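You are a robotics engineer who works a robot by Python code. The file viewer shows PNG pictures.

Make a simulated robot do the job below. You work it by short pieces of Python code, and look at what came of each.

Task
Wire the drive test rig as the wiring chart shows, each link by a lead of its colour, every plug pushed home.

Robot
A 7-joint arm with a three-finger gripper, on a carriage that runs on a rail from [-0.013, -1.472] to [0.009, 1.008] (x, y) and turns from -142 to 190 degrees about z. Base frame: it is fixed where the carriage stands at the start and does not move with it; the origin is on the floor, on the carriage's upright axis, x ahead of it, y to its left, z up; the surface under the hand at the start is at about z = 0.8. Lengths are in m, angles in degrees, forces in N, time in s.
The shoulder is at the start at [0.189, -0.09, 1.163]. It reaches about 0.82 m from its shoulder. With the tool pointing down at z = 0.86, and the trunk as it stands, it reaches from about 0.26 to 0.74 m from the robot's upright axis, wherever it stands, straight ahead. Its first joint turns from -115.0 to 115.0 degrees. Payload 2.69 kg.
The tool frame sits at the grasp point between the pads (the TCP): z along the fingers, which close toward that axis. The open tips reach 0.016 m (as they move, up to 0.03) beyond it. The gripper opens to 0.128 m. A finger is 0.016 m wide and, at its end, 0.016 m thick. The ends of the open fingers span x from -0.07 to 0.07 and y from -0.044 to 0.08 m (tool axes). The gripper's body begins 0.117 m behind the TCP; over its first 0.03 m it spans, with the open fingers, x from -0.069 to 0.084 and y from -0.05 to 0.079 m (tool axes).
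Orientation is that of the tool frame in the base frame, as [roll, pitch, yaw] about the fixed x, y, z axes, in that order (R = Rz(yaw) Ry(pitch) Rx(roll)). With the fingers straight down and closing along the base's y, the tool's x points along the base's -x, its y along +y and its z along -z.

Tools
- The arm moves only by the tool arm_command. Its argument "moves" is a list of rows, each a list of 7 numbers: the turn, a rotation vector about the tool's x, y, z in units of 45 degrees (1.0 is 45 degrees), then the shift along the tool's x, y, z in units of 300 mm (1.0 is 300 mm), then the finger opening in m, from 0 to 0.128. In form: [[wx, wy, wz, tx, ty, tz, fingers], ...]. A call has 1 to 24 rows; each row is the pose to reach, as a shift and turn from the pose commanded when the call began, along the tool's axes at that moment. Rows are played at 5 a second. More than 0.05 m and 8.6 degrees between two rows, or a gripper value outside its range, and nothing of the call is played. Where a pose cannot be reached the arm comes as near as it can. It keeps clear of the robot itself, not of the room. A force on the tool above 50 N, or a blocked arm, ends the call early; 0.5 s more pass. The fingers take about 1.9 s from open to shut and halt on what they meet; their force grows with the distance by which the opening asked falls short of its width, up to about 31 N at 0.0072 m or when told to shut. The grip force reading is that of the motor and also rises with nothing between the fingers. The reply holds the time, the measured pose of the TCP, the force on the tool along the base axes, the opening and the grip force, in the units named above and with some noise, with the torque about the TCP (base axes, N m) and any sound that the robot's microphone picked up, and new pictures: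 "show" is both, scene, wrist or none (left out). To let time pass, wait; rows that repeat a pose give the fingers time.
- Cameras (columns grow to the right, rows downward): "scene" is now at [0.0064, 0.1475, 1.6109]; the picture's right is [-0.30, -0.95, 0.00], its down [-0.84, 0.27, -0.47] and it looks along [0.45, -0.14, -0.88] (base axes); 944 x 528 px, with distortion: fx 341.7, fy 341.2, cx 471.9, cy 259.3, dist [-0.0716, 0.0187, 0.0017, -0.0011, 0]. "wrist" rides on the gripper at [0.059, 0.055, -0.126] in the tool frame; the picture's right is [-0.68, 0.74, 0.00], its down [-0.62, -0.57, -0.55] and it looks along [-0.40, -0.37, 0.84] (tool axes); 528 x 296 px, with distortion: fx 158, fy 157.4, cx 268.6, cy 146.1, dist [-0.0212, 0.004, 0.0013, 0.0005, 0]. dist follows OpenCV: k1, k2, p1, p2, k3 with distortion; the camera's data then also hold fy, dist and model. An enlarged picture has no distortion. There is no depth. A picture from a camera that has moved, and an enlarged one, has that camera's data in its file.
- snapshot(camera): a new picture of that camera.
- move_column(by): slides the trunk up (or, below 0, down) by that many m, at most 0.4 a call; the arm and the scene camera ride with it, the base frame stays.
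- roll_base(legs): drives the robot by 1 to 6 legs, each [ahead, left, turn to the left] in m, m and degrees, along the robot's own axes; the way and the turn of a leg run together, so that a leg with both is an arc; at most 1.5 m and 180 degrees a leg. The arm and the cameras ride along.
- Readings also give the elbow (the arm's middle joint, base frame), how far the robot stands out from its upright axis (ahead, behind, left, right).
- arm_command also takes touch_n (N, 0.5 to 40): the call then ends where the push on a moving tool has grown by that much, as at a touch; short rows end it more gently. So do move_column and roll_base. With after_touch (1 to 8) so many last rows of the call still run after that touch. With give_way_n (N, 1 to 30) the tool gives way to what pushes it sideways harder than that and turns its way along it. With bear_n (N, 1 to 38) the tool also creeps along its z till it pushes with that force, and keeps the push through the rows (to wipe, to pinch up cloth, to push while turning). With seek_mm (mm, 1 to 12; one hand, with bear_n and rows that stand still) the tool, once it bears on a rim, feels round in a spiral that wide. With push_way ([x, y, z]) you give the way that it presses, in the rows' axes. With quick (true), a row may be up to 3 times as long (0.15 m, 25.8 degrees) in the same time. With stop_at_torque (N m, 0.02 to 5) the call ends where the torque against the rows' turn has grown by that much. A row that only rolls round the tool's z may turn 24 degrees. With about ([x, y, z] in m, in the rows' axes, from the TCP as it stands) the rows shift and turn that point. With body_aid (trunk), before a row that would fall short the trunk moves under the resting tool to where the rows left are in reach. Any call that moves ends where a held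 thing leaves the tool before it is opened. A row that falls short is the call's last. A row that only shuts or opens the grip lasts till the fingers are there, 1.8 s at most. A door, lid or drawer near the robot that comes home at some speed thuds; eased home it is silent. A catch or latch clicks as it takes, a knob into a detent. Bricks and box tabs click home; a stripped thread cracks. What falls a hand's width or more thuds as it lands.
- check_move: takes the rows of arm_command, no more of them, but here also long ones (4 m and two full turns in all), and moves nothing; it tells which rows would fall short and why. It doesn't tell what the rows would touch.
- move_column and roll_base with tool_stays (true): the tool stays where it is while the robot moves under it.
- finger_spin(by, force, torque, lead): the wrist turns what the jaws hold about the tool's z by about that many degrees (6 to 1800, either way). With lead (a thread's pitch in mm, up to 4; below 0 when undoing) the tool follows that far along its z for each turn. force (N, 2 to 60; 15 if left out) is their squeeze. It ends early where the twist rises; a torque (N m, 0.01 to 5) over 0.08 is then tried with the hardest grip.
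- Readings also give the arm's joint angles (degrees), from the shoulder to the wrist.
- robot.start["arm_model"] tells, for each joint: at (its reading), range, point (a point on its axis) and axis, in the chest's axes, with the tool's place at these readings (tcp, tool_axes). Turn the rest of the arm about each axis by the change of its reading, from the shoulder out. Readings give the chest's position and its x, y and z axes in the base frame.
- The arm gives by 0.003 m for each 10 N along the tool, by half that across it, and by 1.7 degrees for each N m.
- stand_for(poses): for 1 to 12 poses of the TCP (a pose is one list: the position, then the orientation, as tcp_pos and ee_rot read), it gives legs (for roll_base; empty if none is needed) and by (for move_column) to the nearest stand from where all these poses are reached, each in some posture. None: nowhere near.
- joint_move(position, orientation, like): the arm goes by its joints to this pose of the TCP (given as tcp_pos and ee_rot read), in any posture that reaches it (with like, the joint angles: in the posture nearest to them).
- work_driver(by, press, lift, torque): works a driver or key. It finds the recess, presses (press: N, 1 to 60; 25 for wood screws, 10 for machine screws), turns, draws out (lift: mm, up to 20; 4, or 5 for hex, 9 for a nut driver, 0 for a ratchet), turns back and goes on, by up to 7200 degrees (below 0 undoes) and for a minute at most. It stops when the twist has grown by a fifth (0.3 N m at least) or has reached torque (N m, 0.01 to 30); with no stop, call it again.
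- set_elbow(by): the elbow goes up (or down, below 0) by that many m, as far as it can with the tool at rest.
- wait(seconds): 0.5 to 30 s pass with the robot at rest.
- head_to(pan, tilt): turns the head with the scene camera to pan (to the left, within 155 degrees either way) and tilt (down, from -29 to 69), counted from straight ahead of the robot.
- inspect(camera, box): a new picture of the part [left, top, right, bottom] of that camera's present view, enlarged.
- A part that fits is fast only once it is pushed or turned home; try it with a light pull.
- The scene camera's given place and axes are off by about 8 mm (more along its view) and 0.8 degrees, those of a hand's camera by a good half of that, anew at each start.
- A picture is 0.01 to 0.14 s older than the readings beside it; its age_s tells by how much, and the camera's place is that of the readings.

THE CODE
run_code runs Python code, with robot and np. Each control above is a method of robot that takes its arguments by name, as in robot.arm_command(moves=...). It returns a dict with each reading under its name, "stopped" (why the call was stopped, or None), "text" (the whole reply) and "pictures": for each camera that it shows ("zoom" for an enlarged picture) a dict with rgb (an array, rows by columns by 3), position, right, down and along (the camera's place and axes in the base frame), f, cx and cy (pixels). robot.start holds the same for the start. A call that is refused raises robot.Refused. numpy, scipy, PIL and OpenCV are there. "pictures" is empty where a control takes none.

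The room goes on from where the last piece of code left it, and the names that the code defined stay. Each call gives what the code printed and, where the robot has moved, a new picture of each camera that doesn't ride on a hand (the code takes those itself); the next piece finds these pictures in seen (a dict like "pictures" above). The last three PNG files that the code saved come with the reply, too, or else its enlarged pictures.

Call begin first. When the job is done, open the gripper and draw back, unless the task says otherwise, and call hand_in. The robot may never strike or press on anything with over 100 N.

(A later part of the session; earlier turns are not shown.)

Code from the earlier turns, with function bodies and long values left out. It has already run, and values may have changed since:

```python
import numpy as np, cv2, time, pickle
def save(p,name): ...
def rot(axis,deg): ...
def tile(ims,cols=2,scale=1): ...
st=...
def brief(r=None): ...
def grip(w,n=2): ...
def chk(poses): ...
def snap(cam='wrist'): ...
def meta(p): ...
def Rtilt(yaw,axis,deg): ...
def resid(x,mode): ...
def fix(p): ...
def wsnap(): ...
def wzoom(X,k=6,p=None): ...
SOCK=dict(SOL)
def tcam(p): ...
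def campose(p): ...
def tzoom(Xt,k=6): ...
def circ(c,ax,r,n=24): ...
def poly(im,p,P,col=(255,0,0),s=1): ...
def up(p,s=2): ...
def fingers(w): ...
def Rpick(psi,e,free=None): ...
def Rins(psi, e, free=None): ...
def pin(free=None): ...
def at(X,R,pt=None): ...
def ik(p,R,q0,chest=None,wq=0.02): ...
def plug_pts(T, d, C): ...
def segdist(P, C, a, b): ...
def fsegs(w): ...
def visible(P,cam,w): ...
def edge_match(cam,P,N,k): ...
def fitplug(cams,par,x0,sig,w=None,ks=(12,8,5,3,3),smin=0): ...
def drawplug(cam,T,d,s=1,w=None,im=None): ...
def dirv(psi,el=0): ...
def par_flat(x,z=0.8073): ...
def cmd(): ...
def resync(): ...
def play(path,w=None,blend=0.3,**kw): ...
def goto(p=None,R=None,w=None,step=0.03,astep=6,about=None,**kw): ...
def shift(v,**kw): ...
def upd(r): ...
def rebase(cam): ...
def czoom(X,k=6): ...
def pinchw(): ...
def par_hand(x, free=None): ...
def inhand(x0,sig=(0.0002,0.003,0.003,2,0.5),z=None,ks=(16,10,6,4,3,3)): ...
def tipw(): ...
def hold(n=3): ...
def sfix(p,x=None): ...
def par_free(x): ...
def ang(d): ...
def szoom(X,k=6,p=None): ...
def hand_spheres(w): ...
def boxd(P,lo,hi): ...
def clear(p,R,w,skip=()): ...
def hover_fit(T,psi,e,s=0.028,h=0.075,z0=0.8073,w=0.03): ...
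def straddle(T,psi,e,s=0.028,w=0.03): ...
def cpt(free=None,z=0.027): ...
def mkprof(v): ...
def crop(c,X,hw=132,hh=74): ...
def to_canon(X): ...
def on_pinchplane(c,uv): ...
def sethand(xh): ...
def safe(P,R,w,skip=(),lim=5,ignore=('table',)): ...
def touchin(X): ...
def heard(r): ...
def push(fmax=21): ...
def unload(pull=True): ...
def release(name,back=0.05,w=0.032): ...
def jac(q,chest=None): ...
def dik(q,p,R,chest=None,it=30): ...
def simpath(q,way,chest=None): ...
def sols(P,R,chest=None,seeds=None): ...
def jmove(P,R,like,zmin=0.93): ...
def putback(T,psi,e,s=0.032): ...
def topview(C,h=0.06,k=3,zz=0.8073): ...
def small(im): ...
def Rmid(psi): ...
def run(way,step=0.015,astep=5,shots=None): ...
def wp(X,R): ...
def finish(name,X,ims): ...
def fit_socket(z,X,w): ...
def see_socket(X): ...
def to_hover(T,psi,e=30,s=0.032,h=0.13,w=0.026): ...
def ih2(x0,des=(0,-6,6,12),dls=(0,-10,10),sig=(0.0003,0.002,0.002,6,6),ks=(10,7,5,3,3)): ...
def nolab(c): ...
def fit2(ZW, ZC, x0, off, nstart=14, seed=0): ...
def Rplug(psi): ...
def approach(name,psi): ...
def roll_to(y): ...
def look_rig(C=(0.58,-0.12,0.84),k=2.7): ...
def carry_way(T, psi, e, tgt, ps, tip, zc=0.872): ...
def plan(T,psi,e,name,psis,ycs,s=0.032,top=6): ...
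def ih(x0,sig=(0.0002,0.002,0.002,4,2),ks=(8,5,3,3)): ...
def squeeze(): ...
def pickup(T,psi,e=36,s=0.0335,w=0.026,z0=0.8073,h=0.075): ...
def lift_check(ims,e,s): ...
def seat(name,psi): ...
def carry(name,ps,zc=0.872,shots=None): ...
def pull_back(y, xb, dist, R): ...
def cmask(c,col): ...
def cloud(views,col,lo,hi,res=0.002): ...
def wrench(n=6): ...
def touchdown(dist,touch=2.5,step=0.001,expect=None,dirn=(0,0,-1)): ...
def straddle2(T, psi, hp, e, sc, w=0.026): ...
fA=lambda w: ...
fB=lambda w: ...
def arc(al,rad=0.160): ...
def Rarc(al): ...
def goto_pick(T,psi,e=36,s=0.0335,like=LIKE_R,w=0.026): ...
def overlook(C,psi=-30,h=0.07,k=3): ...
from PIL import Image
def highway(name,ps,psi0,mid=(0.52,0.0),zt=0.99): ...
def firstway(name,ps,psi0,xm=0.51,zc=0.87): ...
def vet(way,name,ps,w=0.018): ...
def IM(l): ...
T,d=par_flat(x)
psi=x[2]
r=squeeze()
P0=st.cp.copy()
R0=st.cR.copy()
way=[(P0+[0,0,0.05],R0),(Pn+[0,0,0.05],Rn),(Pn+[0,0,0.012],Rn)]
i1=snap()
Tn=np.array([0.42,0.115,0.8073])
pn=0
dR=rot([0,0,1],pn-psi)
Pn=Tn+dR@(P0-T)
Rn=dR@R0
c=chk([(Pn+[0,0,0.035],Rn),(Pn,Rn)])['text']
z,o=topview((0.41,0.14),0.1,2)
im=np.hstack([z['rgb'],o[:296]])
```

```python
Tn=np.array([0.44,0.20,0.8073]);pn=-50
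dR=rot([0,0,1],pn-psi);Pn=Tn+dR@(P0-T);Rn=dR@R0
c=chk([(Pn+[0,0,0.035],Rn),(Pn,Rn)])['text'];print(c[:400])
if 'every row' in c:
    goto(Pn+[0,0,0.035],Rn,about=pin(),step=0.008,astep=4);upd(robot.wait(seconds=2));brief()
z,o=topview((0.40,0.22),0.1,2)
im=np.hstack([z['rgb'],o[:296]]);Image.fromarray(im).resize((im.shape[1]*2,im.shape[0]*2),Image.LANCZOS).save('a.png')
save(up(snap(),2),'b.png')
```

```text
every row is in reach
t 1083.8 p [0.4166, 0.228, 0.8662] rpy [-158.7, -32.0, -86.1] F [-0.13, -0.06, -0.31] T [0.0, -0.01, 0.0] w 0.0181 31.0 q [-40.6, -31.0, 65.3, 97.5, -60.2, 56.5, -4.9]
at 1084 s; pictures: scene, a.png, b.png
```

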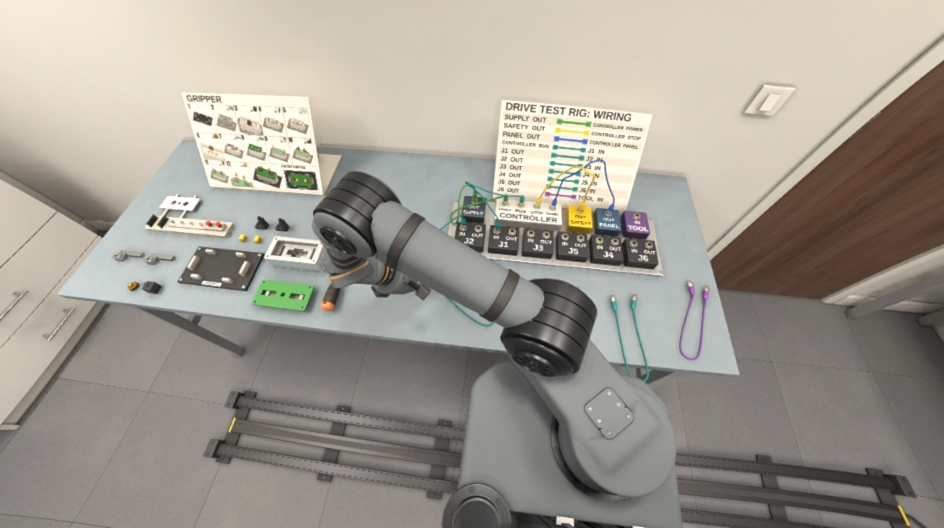

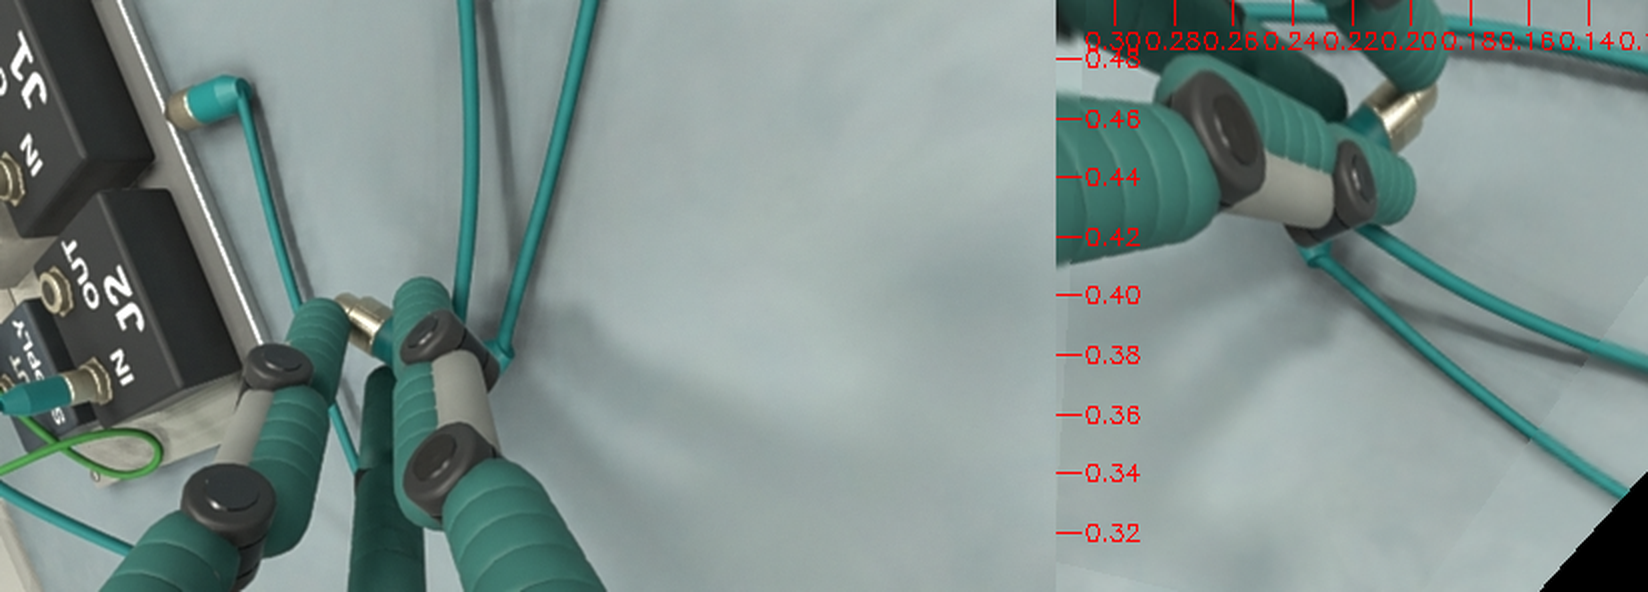

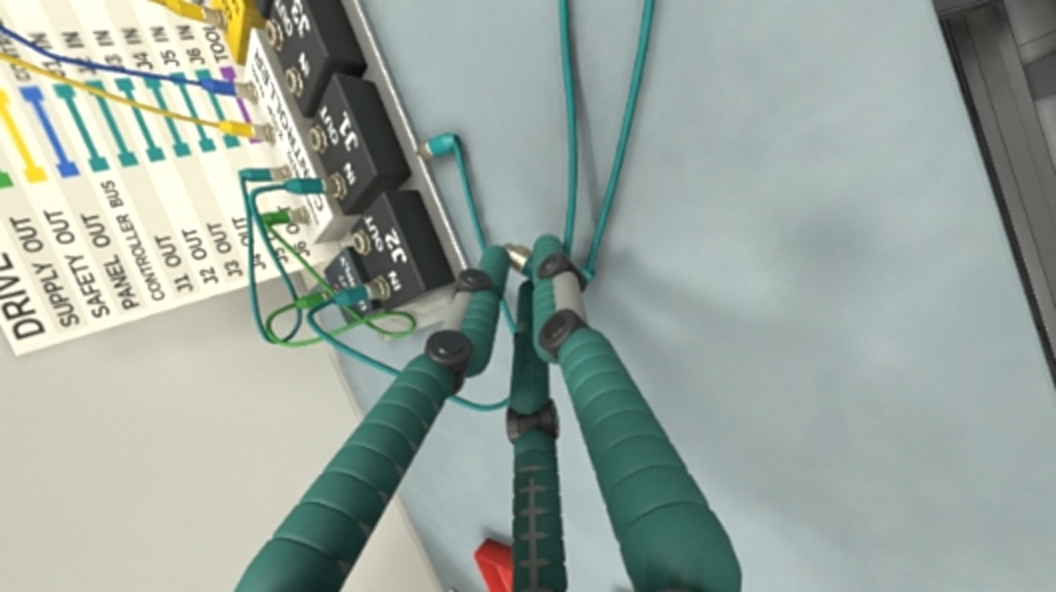

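```python
Tn=np.array([0.388,0.235,0.8073])
for pn in (15,10,5,0):
    dR=rot([0,0,1],pn-psi);Pn=Tn+dR@(P0-T);Rn=dR@R0
    c=chk([(Pn+[0,0,0.035],Rn),(Pn,Rn)])['text'];print(pn,c[:100])
    if 'every row' in c: break
goto(Pn+[0,0,0.035],Rn,about=pin(),step=0.008,astep=4);upd(robot.wait(seconds=2));brief()
z,o=topview((0.40,0.22),0.1,2)
im=np.hstack([z['rgb'],o[:296]]);Image.fromarray(im).resize((im.shape[1]*2,im.shape[0]*2),Image.LANCZOS).save('a.png')
```

```text
15 every row is in reach
t 1089.7 p [0.3535, 0.2261, 0.8657] rpy [-158.7, -31.9, -21.3] F [-0.03, 0.03, 0.2] T [-0.01, 0.03, -0.03] w 0.0181 31.2 q [-7.6, -89.2, 60.3, 129.3, -123.2, 46.8, 32.9]
at 1090 s; pictures: scene, a.png
```

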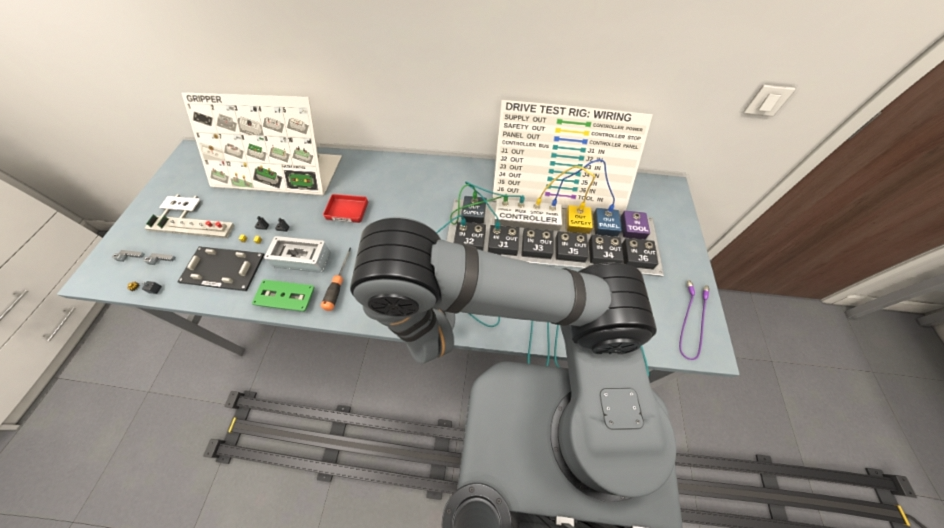

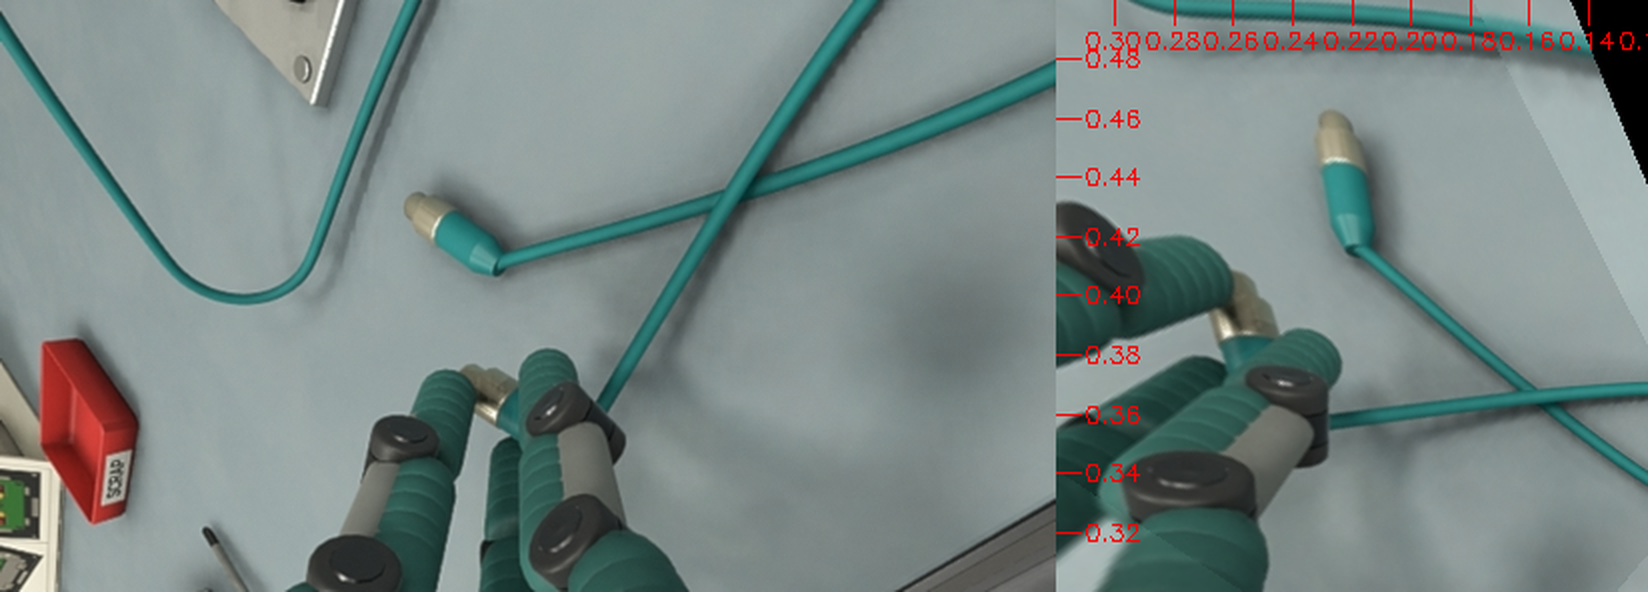

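```python
y0=st.r['robot x, y, heading'][1]
r=upd(robot.roll_base(legs=[[0,float(-0.24-y0),0]],tool_stays=True));resync();print(r['robot x, y, heading']);brief()
tail=Tn-0.045*dirv(pn)
for pn2 in (45,40,35,30,25,15):
    Tn2=tail+0.045*dirv(pn2)
    dR=rot([0,0,1],pn2-psi);Pn=Tn2+dR@(P0-T);Rn=dR@R0
    c=chk([(Pn+[0,0,0.035],Rn),(Pn,Rn)])['text'];print(pn2,c[:100])
    if 'every row' in c: break
goto(Pn+[0,0,0.035],Rn,about=pin(),step=0.008,astep=4);upd(robot.wait(seconds=1.5));i1=snap()
goto(Pn+[0,0,0.016],Rn,step=0.006)
shift([0,0,-0.017],step=0.001,touch_n=2.5,blend=0);print(pinchw());brief()
ims=[i1,snap()]
if pinchw()[2]<0.814:
    shift([0,0,0.001],blend=0);grip(0.026);hold(3);shift([0,0,0.06],step=0.008);upd(robot.wait(seconds=1.5));ims.append(snap())
save(tile(IM(ims),2,1.4),'a.png')
```

```text
[-0.0022, -0.2392, -1.3]
t 1093.1 p [0.355, 0.2267, 0.8665] rpy [-158.5, -32.3, -21.6] F [-0.1, 0.3, -0.3] T [-0.01, 0.01, -0.02] w 0.0181 30.7 q [-31.7, -60.4, 62.9, 108.0, -103.3, 42.8, 4.3]
45 every row is in reach
STOPPED: stopped in row 18: the force on the tool changed by as much as was ask
[0.3542 0.2344 0.809 ]
t 1102.0 p [0.3494, 0.2297, 0.8317] rpy [-159.0, -32.1, 9.0] F [-0.4, 0.8, 0.2] T [0.0, 0.02, 0.03] w 0.0181 30.5 q [-7.3, -81.5, 68.6, 107.0, -143.4, 40.2, 14.0]
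at 1108 s; pictures: scene, a.png
```

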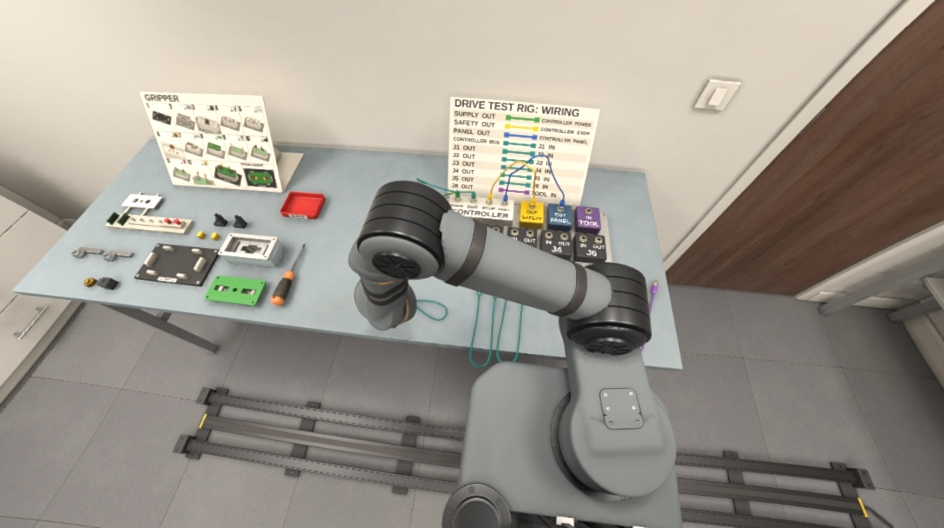

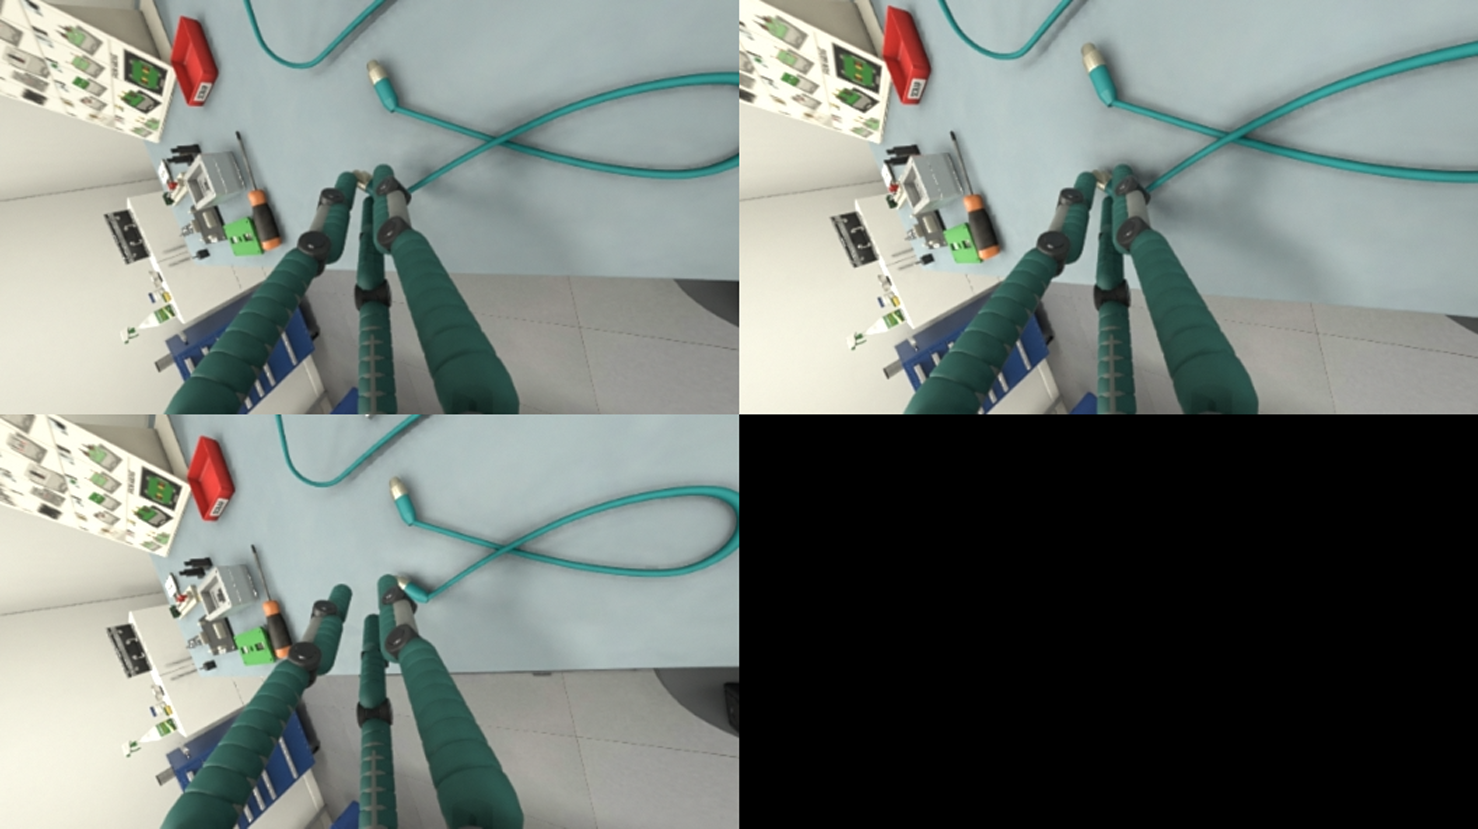

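```python
def temp_turn(Txy,psi,tailn,pn,dh=-5,e=50,sc=0.022):
    T=np.array([Txy[0],Txy[1],0.8073])
    x,n,q,i1=hover_fit(T,psi+dh,e,s=sc,h=0.075,w=0.026);ims=[i1]
    if not(q>0.7 and n>35 and np.linalg.norm(x[:2]-T[:2])<0.012): print('poor fit');return None,ims
    T,d=par_flat(x);psi=x[2];R=Rpick(psi+dh,e)
    bad=safe(at(T-(sc+0.005)*d+[0,0,0.0045],R),R,0.026,ignore=('table',),lim=2)
    if bad: print('no room',bad);return None,ims
    ims.append(straddle2(T,psi,psi+dh,e,sc))
    if abs(pinchw()[2]-0.812)>0.003: print('wrong height');return None,ims
    r=squeeze()
    if not 0.015<r['gripper_width']<0.021: print('wrong width');return None,ims+[snap()]
    P0=st.cp.copy();R0=st.cR.copy()
    tail=T-0.045*d
    Tn=np.r_[tail[:2]+np.array(tailn),0.8073]+0.045*dirv(pn)
    dR=rot([0,0,1],pn-psi);Pn=Tn+dR@(P0-T)+[0,0,0.006];Rn=dR@R0
    c=chk([(Pn,Rn)])['text'];bad=safe(Pn,Rn,0.026,ignore=('table',),lim=2)
    if bad or 'every row' not in c: print(bad,c[:300]);return None,ims
    shift([0,0,0.006],step=0.002,blend=0);goto(Pn,Rn,about=pin(),step=0.005,astep=4);hold(2)
    shift([0,0,-0.008],step=0.001,touch_n=2.5,blend=0);shift([0,0,0.001],blend=0);grip(0.026);hold(4)
    z=czoom(Tn-0.015*dirv(pn),6);x,n,q=fitplug([z],par_flat,[Tn[0],Tn[1],pn+dh*0.6],[.003,.003,6],0.026);print('laid',x,n,q)
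    ims.append(drawplug(z,*par_flat(x),w=0.026));return x,ims
shift([0,0,0.06])
assert to_hover((0.517,0.093),-14,e=50,s=0.022,h=0.13)
z=czoom([0.495,0.10,0.8073],4)
best=None
for p0 in ([0.517,0.093,-14],[0.512,0.097,-14],[0.52,0.088,-18]):
    x,n,q=fitplug([z],par_flat,p0,[.005,.005,8],0.026);print(x,n,q)
    if best is None or n*q>best[0]: best=(n*q,x)
x=best[1];save(tile([drawplug(z,*par_flat(x),w=0.026),snap()['rgb']],2,1.5),'a.png')
res=plan((0.50,0.07),-52,38,'J1O',[-130,-145,-165,-180],[-0.32,-0.24],s=0.0335,top=8)
```

```text
t 1110.8 p [0.4891, 0.1011, 0.9593] rpy [-157.1, -33.7, -51.2] F [0.3, 0.2, 0.0] T [-0.01, 0.02, 0.01] w 0.0255 0.0 q [-24.4, -47.6, 46.8, 114.6, -86.5, 48.7, -10.8]
[  0.5172   0.094  -18.1165] 91 0.9010989010989011
[  0.5098   0.0962 -18.3762] 56 0.8392857142857143
[  0.5208   0.0932 -17.4   ] 73 0.8767123287671232
(14, -0.24, -130, array([-32., -41.,  79.,  62., -70.,  94., -31.]), array([  73., -112.,   74.,   66.,   65.,   10.,  -50.]))
(11, -0.24, -180, array([-32., -41.,  79.,  62., -70.,  94., -31.]), array([  57., -117.,   79.,   52.,  -66.,   47.,  116.]))
(4, -0.24, -130, array([-59.,  -6.,  74.,  75., -73.,  82., -23.]), array([ -33.,   23.,   57.,  126.,  130.,   47., -166.]))
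(4, -0.24, -145, array([-59.,  -6.,  74.,  75., -73.,  82., -23.]), array([ -42.,   26.,   57.,  131.,  148.,   52., -168.]))
(3, -0.24, -145, array([-32., -41.,  79.,  62., -70.,  94., -31.]), array([  60., -107.,   68.,   81.,   45.,  -11.,   -1.]))
(0, -0.24, -165, array([-32., -41.,  79.,  62., -70.,  94., -31.]), array([  74., -126.,   80.,   51.,  -61.,   31.,  102.]))
at 1111 s; pictures: scene, a.png
```

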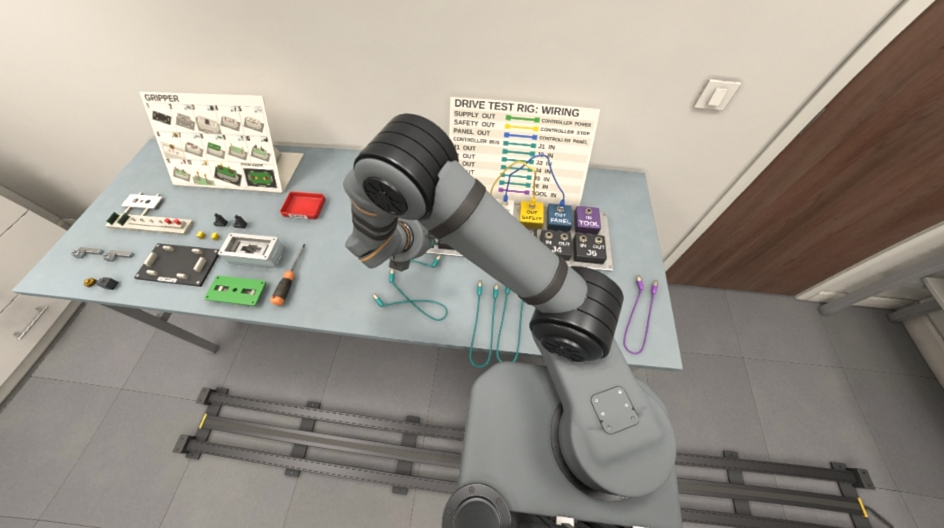

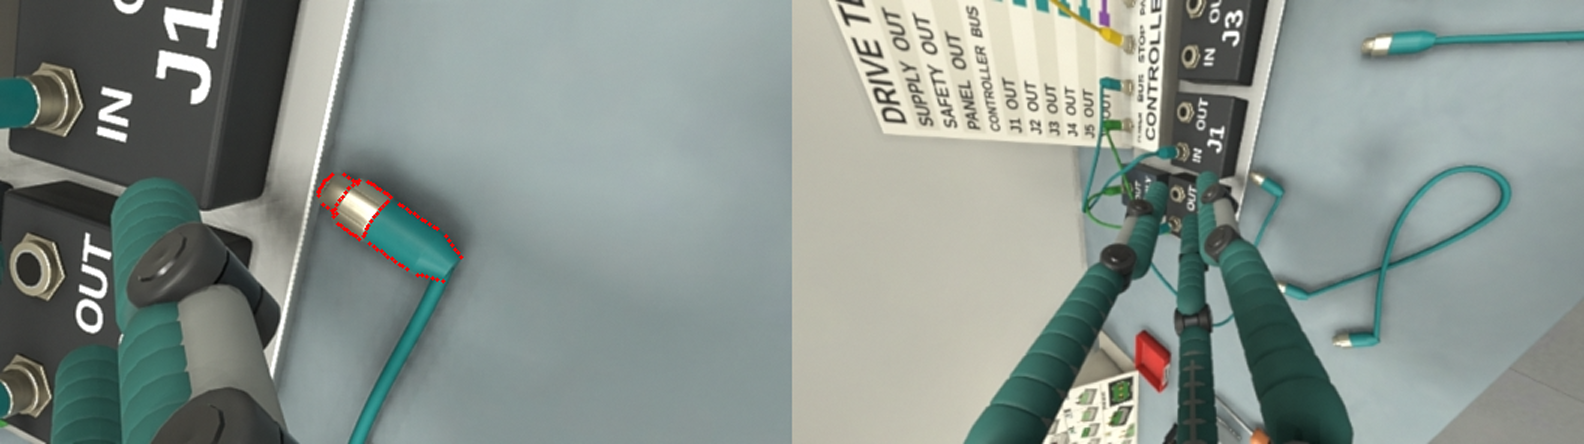

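```python
res=plan((0.50,0.07),-52,38,'J1O',[-100,-115,-130,-145,-165],[-0.42,-0.36,-0.3,-0.15,-0.05],s=0.0335,top=16)
```

```text
(46, -0.15, -100, array([-14., -59.,  71.,  83., -68.,  81., -16.]), array([  58.,  -76.,   70.,   75.,   58.,   42., -102.]))
(40, -0.05, -100, array([ 13., -85.,  69.,  92., -68.,  75.,  -9.]), array([  65.,  -71.,   70.,   76.,   50.,   49., -109.]))
(34, -0.15, -100, array([  1., -77.,  77.,  67., -68.,  92., -27.]), array([ 69., -88.,  76.,  60.,  46.,  47., -89.]))
(33, -0.15, -115, array([-14., -59.,  71.,  83., -68.,  81., -16.]), array([ 70., -93.,  69.,  79.,  77.,  29., -99.]))
(28, -0.05, -115, array([ 13., -85.,  69.,  92., -68.,  75.,  -9.]), array([  77.,  -86.,   68.,   82.,   70.,   36., -106.]))
(26, -0.15, -100, array([-55.,  -5.,  66., 103., -80.,  66.,  -1.]), array([  22.,  -32.,   61.,  104.,   78.,   41., -135.]))
(20, -0.15, -115, array([  1., -77.,  77.,  67., -68.,  92., -27.]), array([  82., -105.,   75.,   63.,   57.,   33.,  -78.]))
(20, -0.05, -130, array([-27., -37.,  63., 119., -83.,  60.,  17.]), array([  56.,  -70.,   59.,  112.,  125.,   37., -149.]))
(17, -0.05, -100, array([-27., -37.,  63., 119., -83.,  60.,  17.]), array([  46.,  -49.,   64.,   92.,   60.,   46., -125.]))
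(16, -0.05, -100, array([ -54.,    5.,   63.,  124., -102.,   60.,   24.]), array([  45.,  -47.,   64.,   94.,   61.,   46., -126.]))
(15, -0.05, -115, array([-27., -37.,  63., 119., -83.,  60.,  17.]), array([  31.,  -32.,   58.,  116.,   96.,   42., -152.]))
(13, -0.05, -145, array([-27., -37.,  63., 119., -83.,  60.,  17.]), array([  92., -112.,   65.,   90.,  136.,   18., -128.]))
(12, -0.15, -130, array([-14., -59.,  71.,  83., -68.,  81., -16.]), array([  86., -113.,   71.,   73.,   83.,   17.,  -81.]))
(10, -0.05, -130, array([ 13., -85.,  69.,  92., -68.,  75.,  -9.]), array([  94., -108.,   69.,   78.,   82.,   25.,  -95.]))
(7, -0.15, -115, array([-55.,  -5.,  66., 103., -80.,  66.,  -1.]), array([ -13.,   15.,   58.,  121.,   98.,   44., -160.]))
(7, -0.05, -115, array([ -54.,    5.,   63.,  124., -102.,   60.,   24.]), array([   9.,    1.,   58.,  120.,   89.,   44., -158.]))
at 1111 s; pictures: none, as the robot has not moved
```

```python
shift([-0.03,-0.09,0.04]);roll_to(-0.16)
assert to_hover((0.5172,0.094),-23,e=50,s=0.022,h=0.13)
x,ims=temp_turn((0.5172,0.094),-18,(-0.008,-0.006),-50)
brief()
if x is not None:
    shift([0,0,0.03],step=0.006);upd(robot.wait(seconds=1.0))
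    z=czoom(par_flat(x)[0],4);x,n,q=fitplug([z],par_flat,x,[.004,.004,6],0.026);print(x,n,q);ims.append(drawplug(z,*par_flat(x),w=0.026))
save(tile(IM(ims),2,1.4),'a.png')
```

```text
[0.0024, -0.16, -1.2]
t 1114.3 p [0.4889, 0.1035, 0.9595] rpy [-157.3, -34.2, -60.1] F [-1.1, 0.3, 0.4] T [0.01, -0.04, -0.01] w 0.0255 0.1 q [-17.8, -51.9, 44.3, 122.9, -86.5, 49.1, -2.4]
fit [  0.5183   0.0944 -17.988 ] 89 0.8764044943820225
STOPPED: stopped in row 19: the force on the tool changed by as much as was ask
pinch rel [0.0022 0.0001 0.0046]
STOPPED: stopped in row 6: the force on the tool changed by as much as was aske
w 0.018 30.6 touch z 0.8103 [0.39, 0.18, 5.35] [-0.71, -1.02, 4.4]
STOPPED: stopped in row 8: the force on the tool changed by as much as was aske
laid [  0.4946   0.0672 -55.2163] 48 0.875
t 1134.1 p [0.4757, 0.094, 0.8341] rpy [-157.1, -33.6, -92.1] F [0.3, -0.15, 1.88] T [-0.02, 0.0, -0.01] w 0.0257 0.1 q [-27.9, -35.8, 72.1, 94.3, -65.4, 55.5, -1.1]
[  0.494    0.0671 -55.739 ] 10 1.0
at 1137 s; pictures: scene, a.png
```

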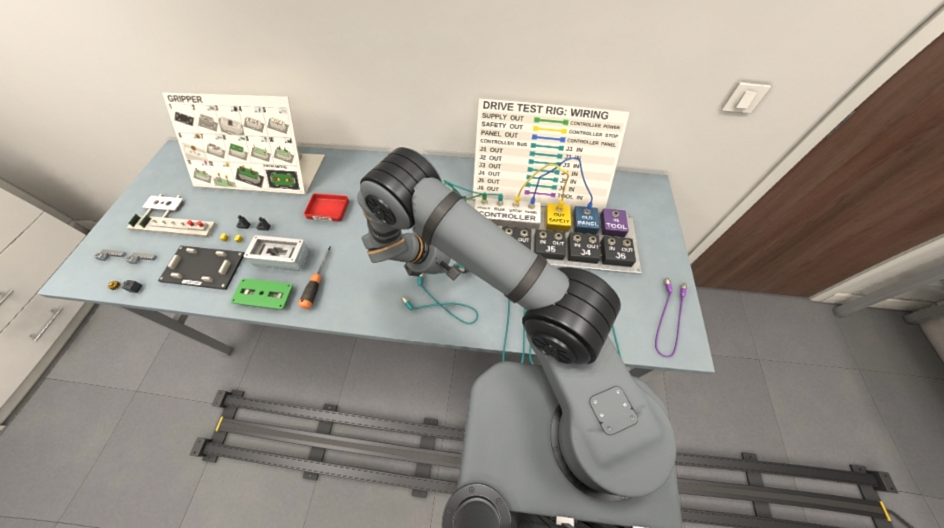

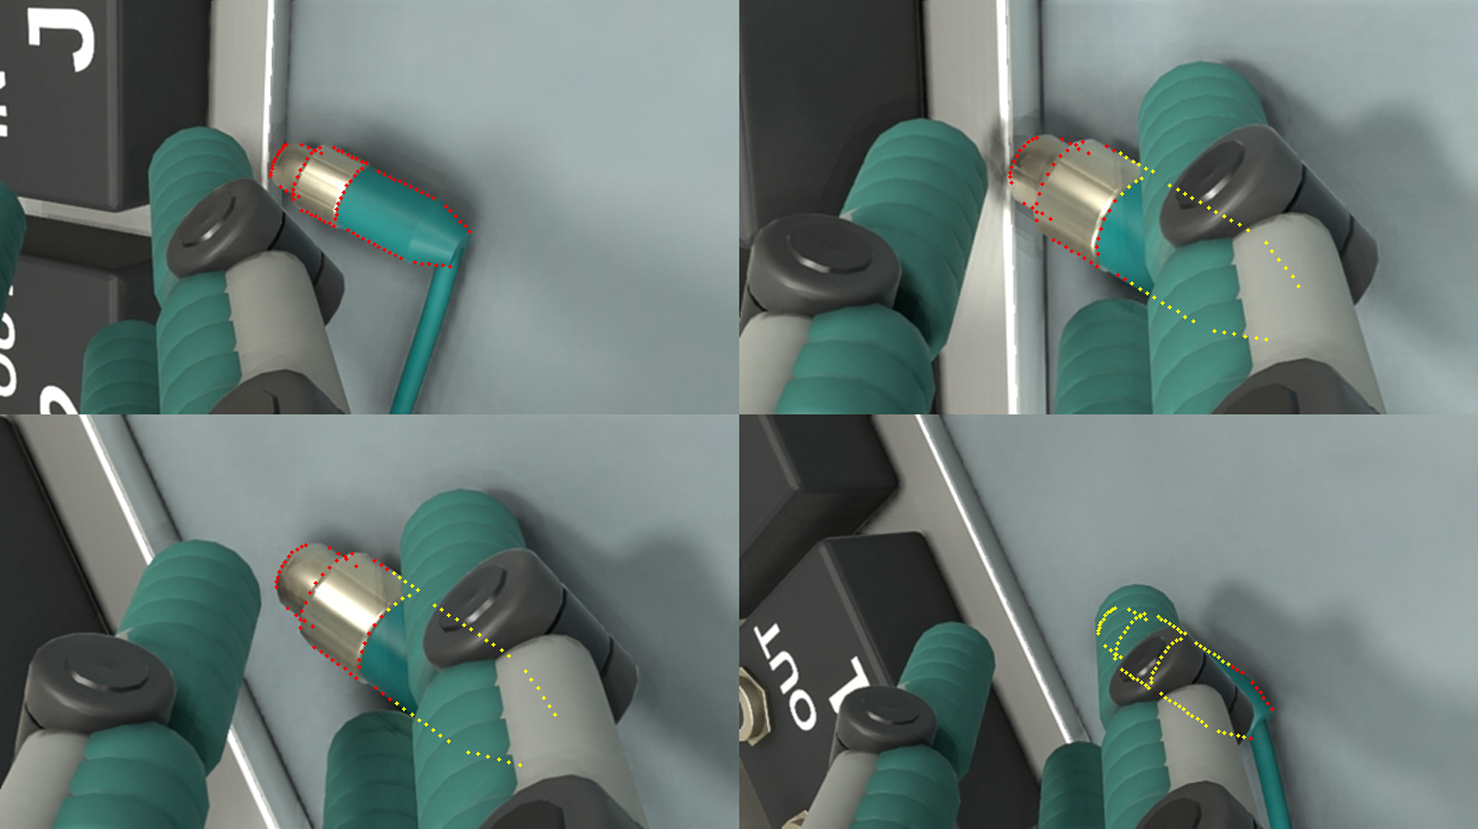

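```python
xh,ims=pickup((0.4946,0.0672),-55.2,e=38,s=0.0335)
brief();save(tile(IM(ims),2,1.4),'a.png')
def backway(name,ps,psi0,zt=0.98,dx=0.04):
    S=SOCK[name];T=tipw()
    return [wp([T[0],T[1],0.885],Rpick(psi0,65)),wp([T[0]+0.02,0.5*(T[1]+S[1]),0.95],Rins(psi0+0.5*(ps-psi0),15)),wp([S[0]-0.02,S[1],zt],Rplug(ps)),wp([S[0]+dx,S[1],zt],Rplug(ps)),wp([S[0]+dx*0.6,S[1],0.92],Rplug(ps)),wp(S+[0,0,0.027],Rplug(ps))]
if xh is not None:
    for ps in (-105,-115,-130): print(vet(backway('J1O',ps,-55),'J1O',ps))
```

```text
fit [  0.4954   0.0665 -55.2031] 89 0.9662921348314607
STOPPED: stopped in row 19: the force on the tool changed by as much as was ask
pinch rel [-0.0004 -0.0005  0.0043] [0.5, -0.4, 0.3]
STOPPED: stopped in row 6: the force on the tool changed by as much as was aske
w 0.0179 31.0 touch z 0.8104 [0.37, 0.23, 5.53] [0.61, 0.59, 3.2]
inhand [-0.     -0.0037  0.0336 39.041  -0.9943] 49 0.82 tip [-0.0006  0.0097  0.0504] contact s 0.0290 margin 0.0069 | 2nd [38.9888 -1.0437] 0.82
t 1151.0 p [0.4702, 0.1054, 0.8539] rpy [-147.5, -43.1, -98.3] F [0.23, -0.07, 0.03] T [0.02, -0.02, 0.05] w 0.0179 31.3 q [-35.6, -32.1, 77.6, 85.5, -69.7, 73.1, -6.8]
-105 [  27.  -41.   61.  107.   94.   40. -144.] 0.0001 27 35 [{}, {}, {}, {}, {}, {}] {'front': (2, 0)} every row is in reach
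True
-115 [  37.  -58.   61.  109.  115.   37. -147.] 0.0002 23 30 [{}, {}, {}, {}, {}, {}] {'front': (2, 0)} every row is in reach
True
-130 [  68.  -98.   65.   92.  133.   22. -133.] 0.0001 23 15 [{}, {}, {}, {}, {}, {}] {'front': (2, 0)} every row is in reach
True
at 1151 s; pictures: scene, a.png
```

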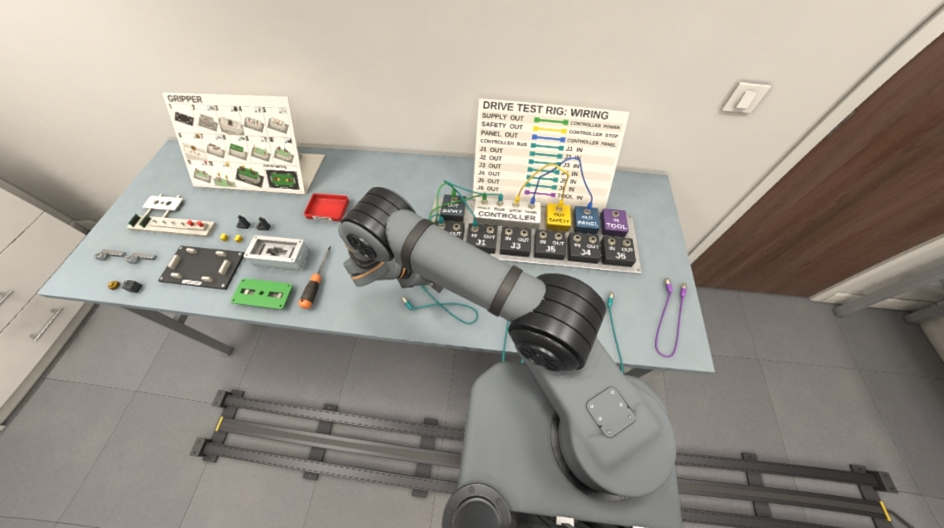

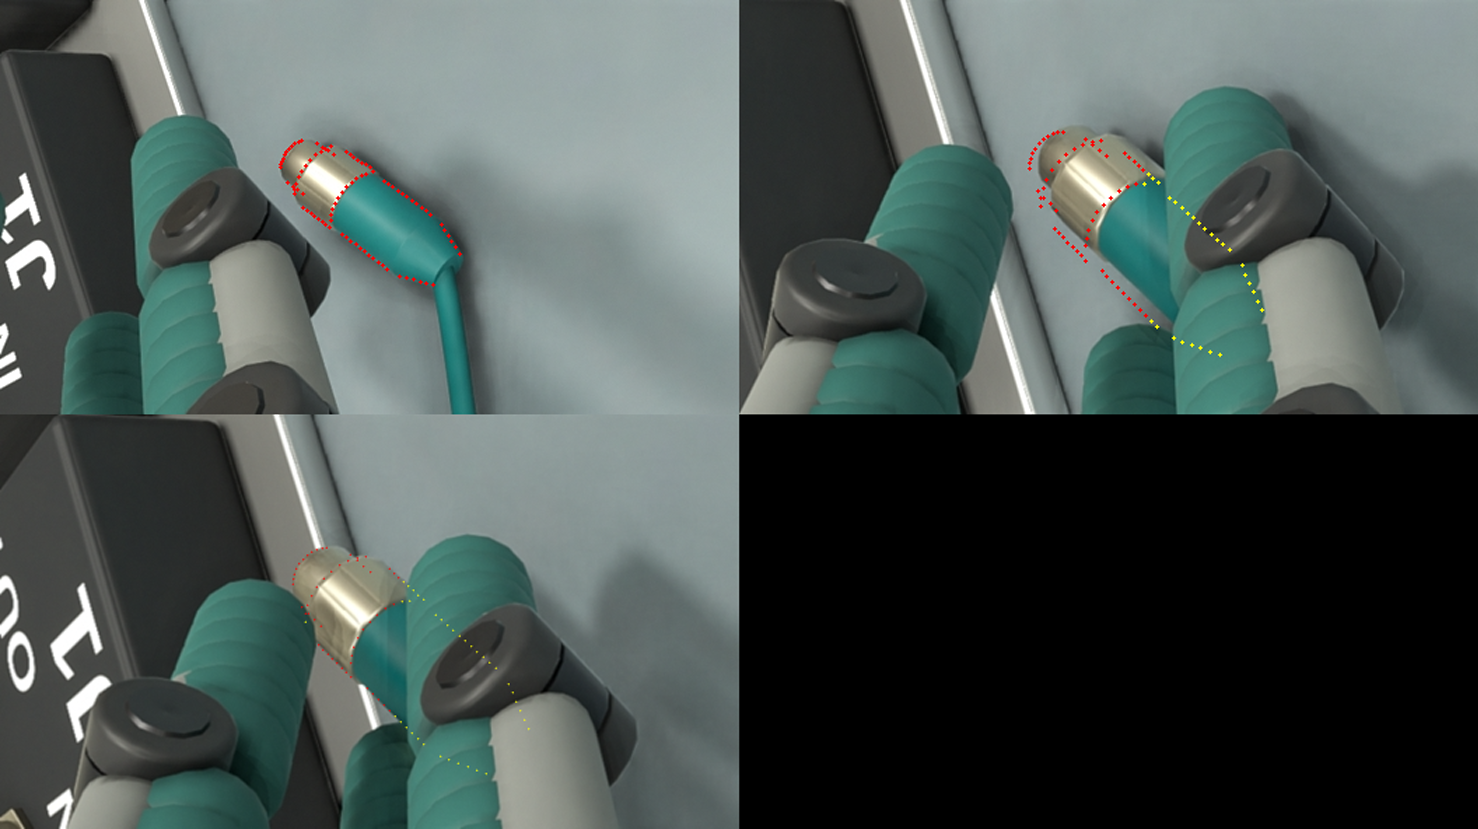

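```python
way=backway('J1O',-130,-55);shots=[]
ok=run(way[:4],shots=shots);brief();print(ok)
zz=look_rig((0.60,0.12,0.9),3.0)
save(tile(IM(shots),2,1.4),'a.png');Image.fromarray(zz['rgb']).save('b.png')
```

```text
t 1160.8 p [0.6184, 0.02, 1.0245] rpy [158.8, 33.8, -166.2] F [0.04, -0.29, -0.09] T [-0.05, 0.04, 0.02] w 0.0179 30.6 q [41.7, -68.1, 38.1, 108.4, 98.0, 17.1, -97.1]
True
at 1162 s; pictures: scene, a.png, b.png
```

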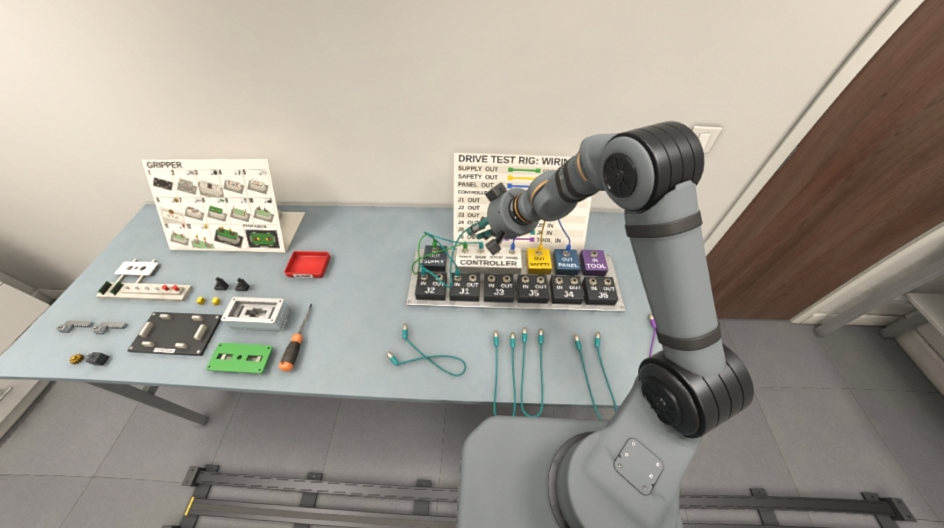

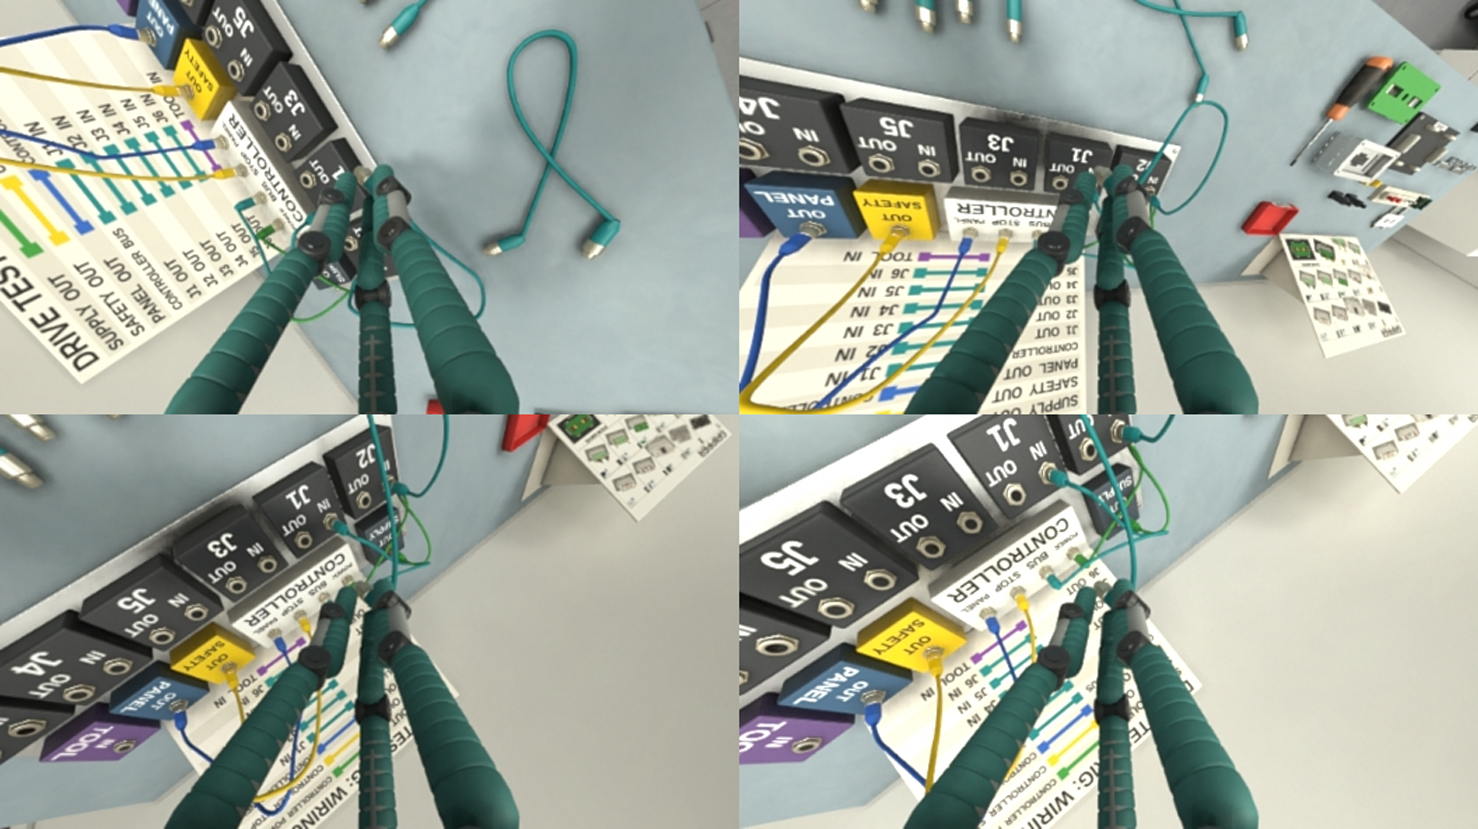

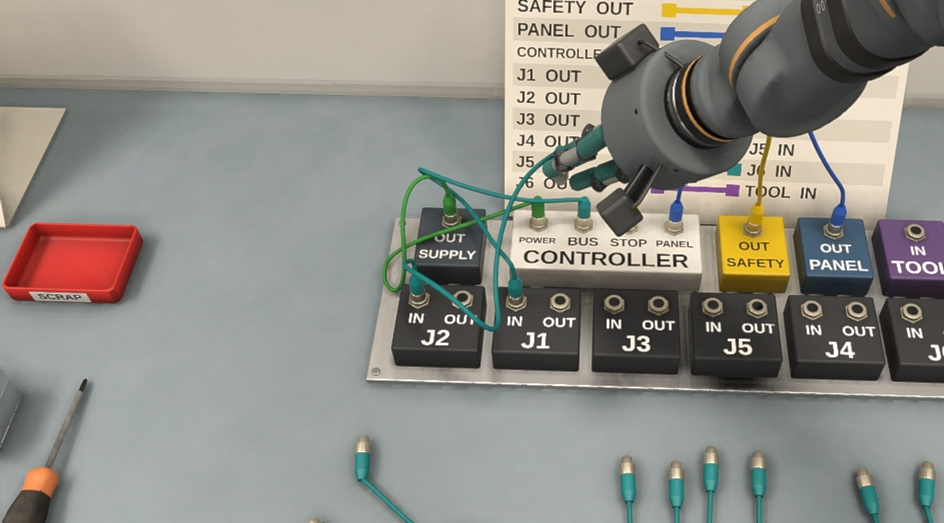

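```python
S=SOCK['J1O'];ps=-130
w2=[wp([0.66,0.03,1.10],Rplug(ps)),wp([0.72,0.03,1.08],Rplug(-140)),wp([0.70,0.04,1.02],Rplug(-140))]
print([safe(P,R,0.018) for P,R in w2],chk(w2)['text'][:300])
zs=[];shots=[]
if not any(safe(P,R,0.018) for P,R in w2):
    for w_ in w2:
        if not run([w_],shots=shots): break
        zs.append(small(szoom((0.60,0.10,0.98),3.5)['rgb']));print(st.r['force'])
save(tile(zs+IM(shots),3,1.2),'a.png');brief()
```

```text
[{}, {}, {}] every row is in reach
[0.6, 0.5, -1.1]
[-0.2, 0.2, 0.4]
[0.3, 0.0, -0.3]
t 1168.6 p [0.683, 0.0235, 1.0651] rpy [159.3, 33.6, -175.9] F [0.12, -0.32, 0.01] T [-0.02, 0.01, 0.01] w 0.0179 30.5 q [21.7, -44.4, 32.9, 105.1, 65.2, 13.2, -56.8]
at 1169 s; pictures: scene, a.png
```

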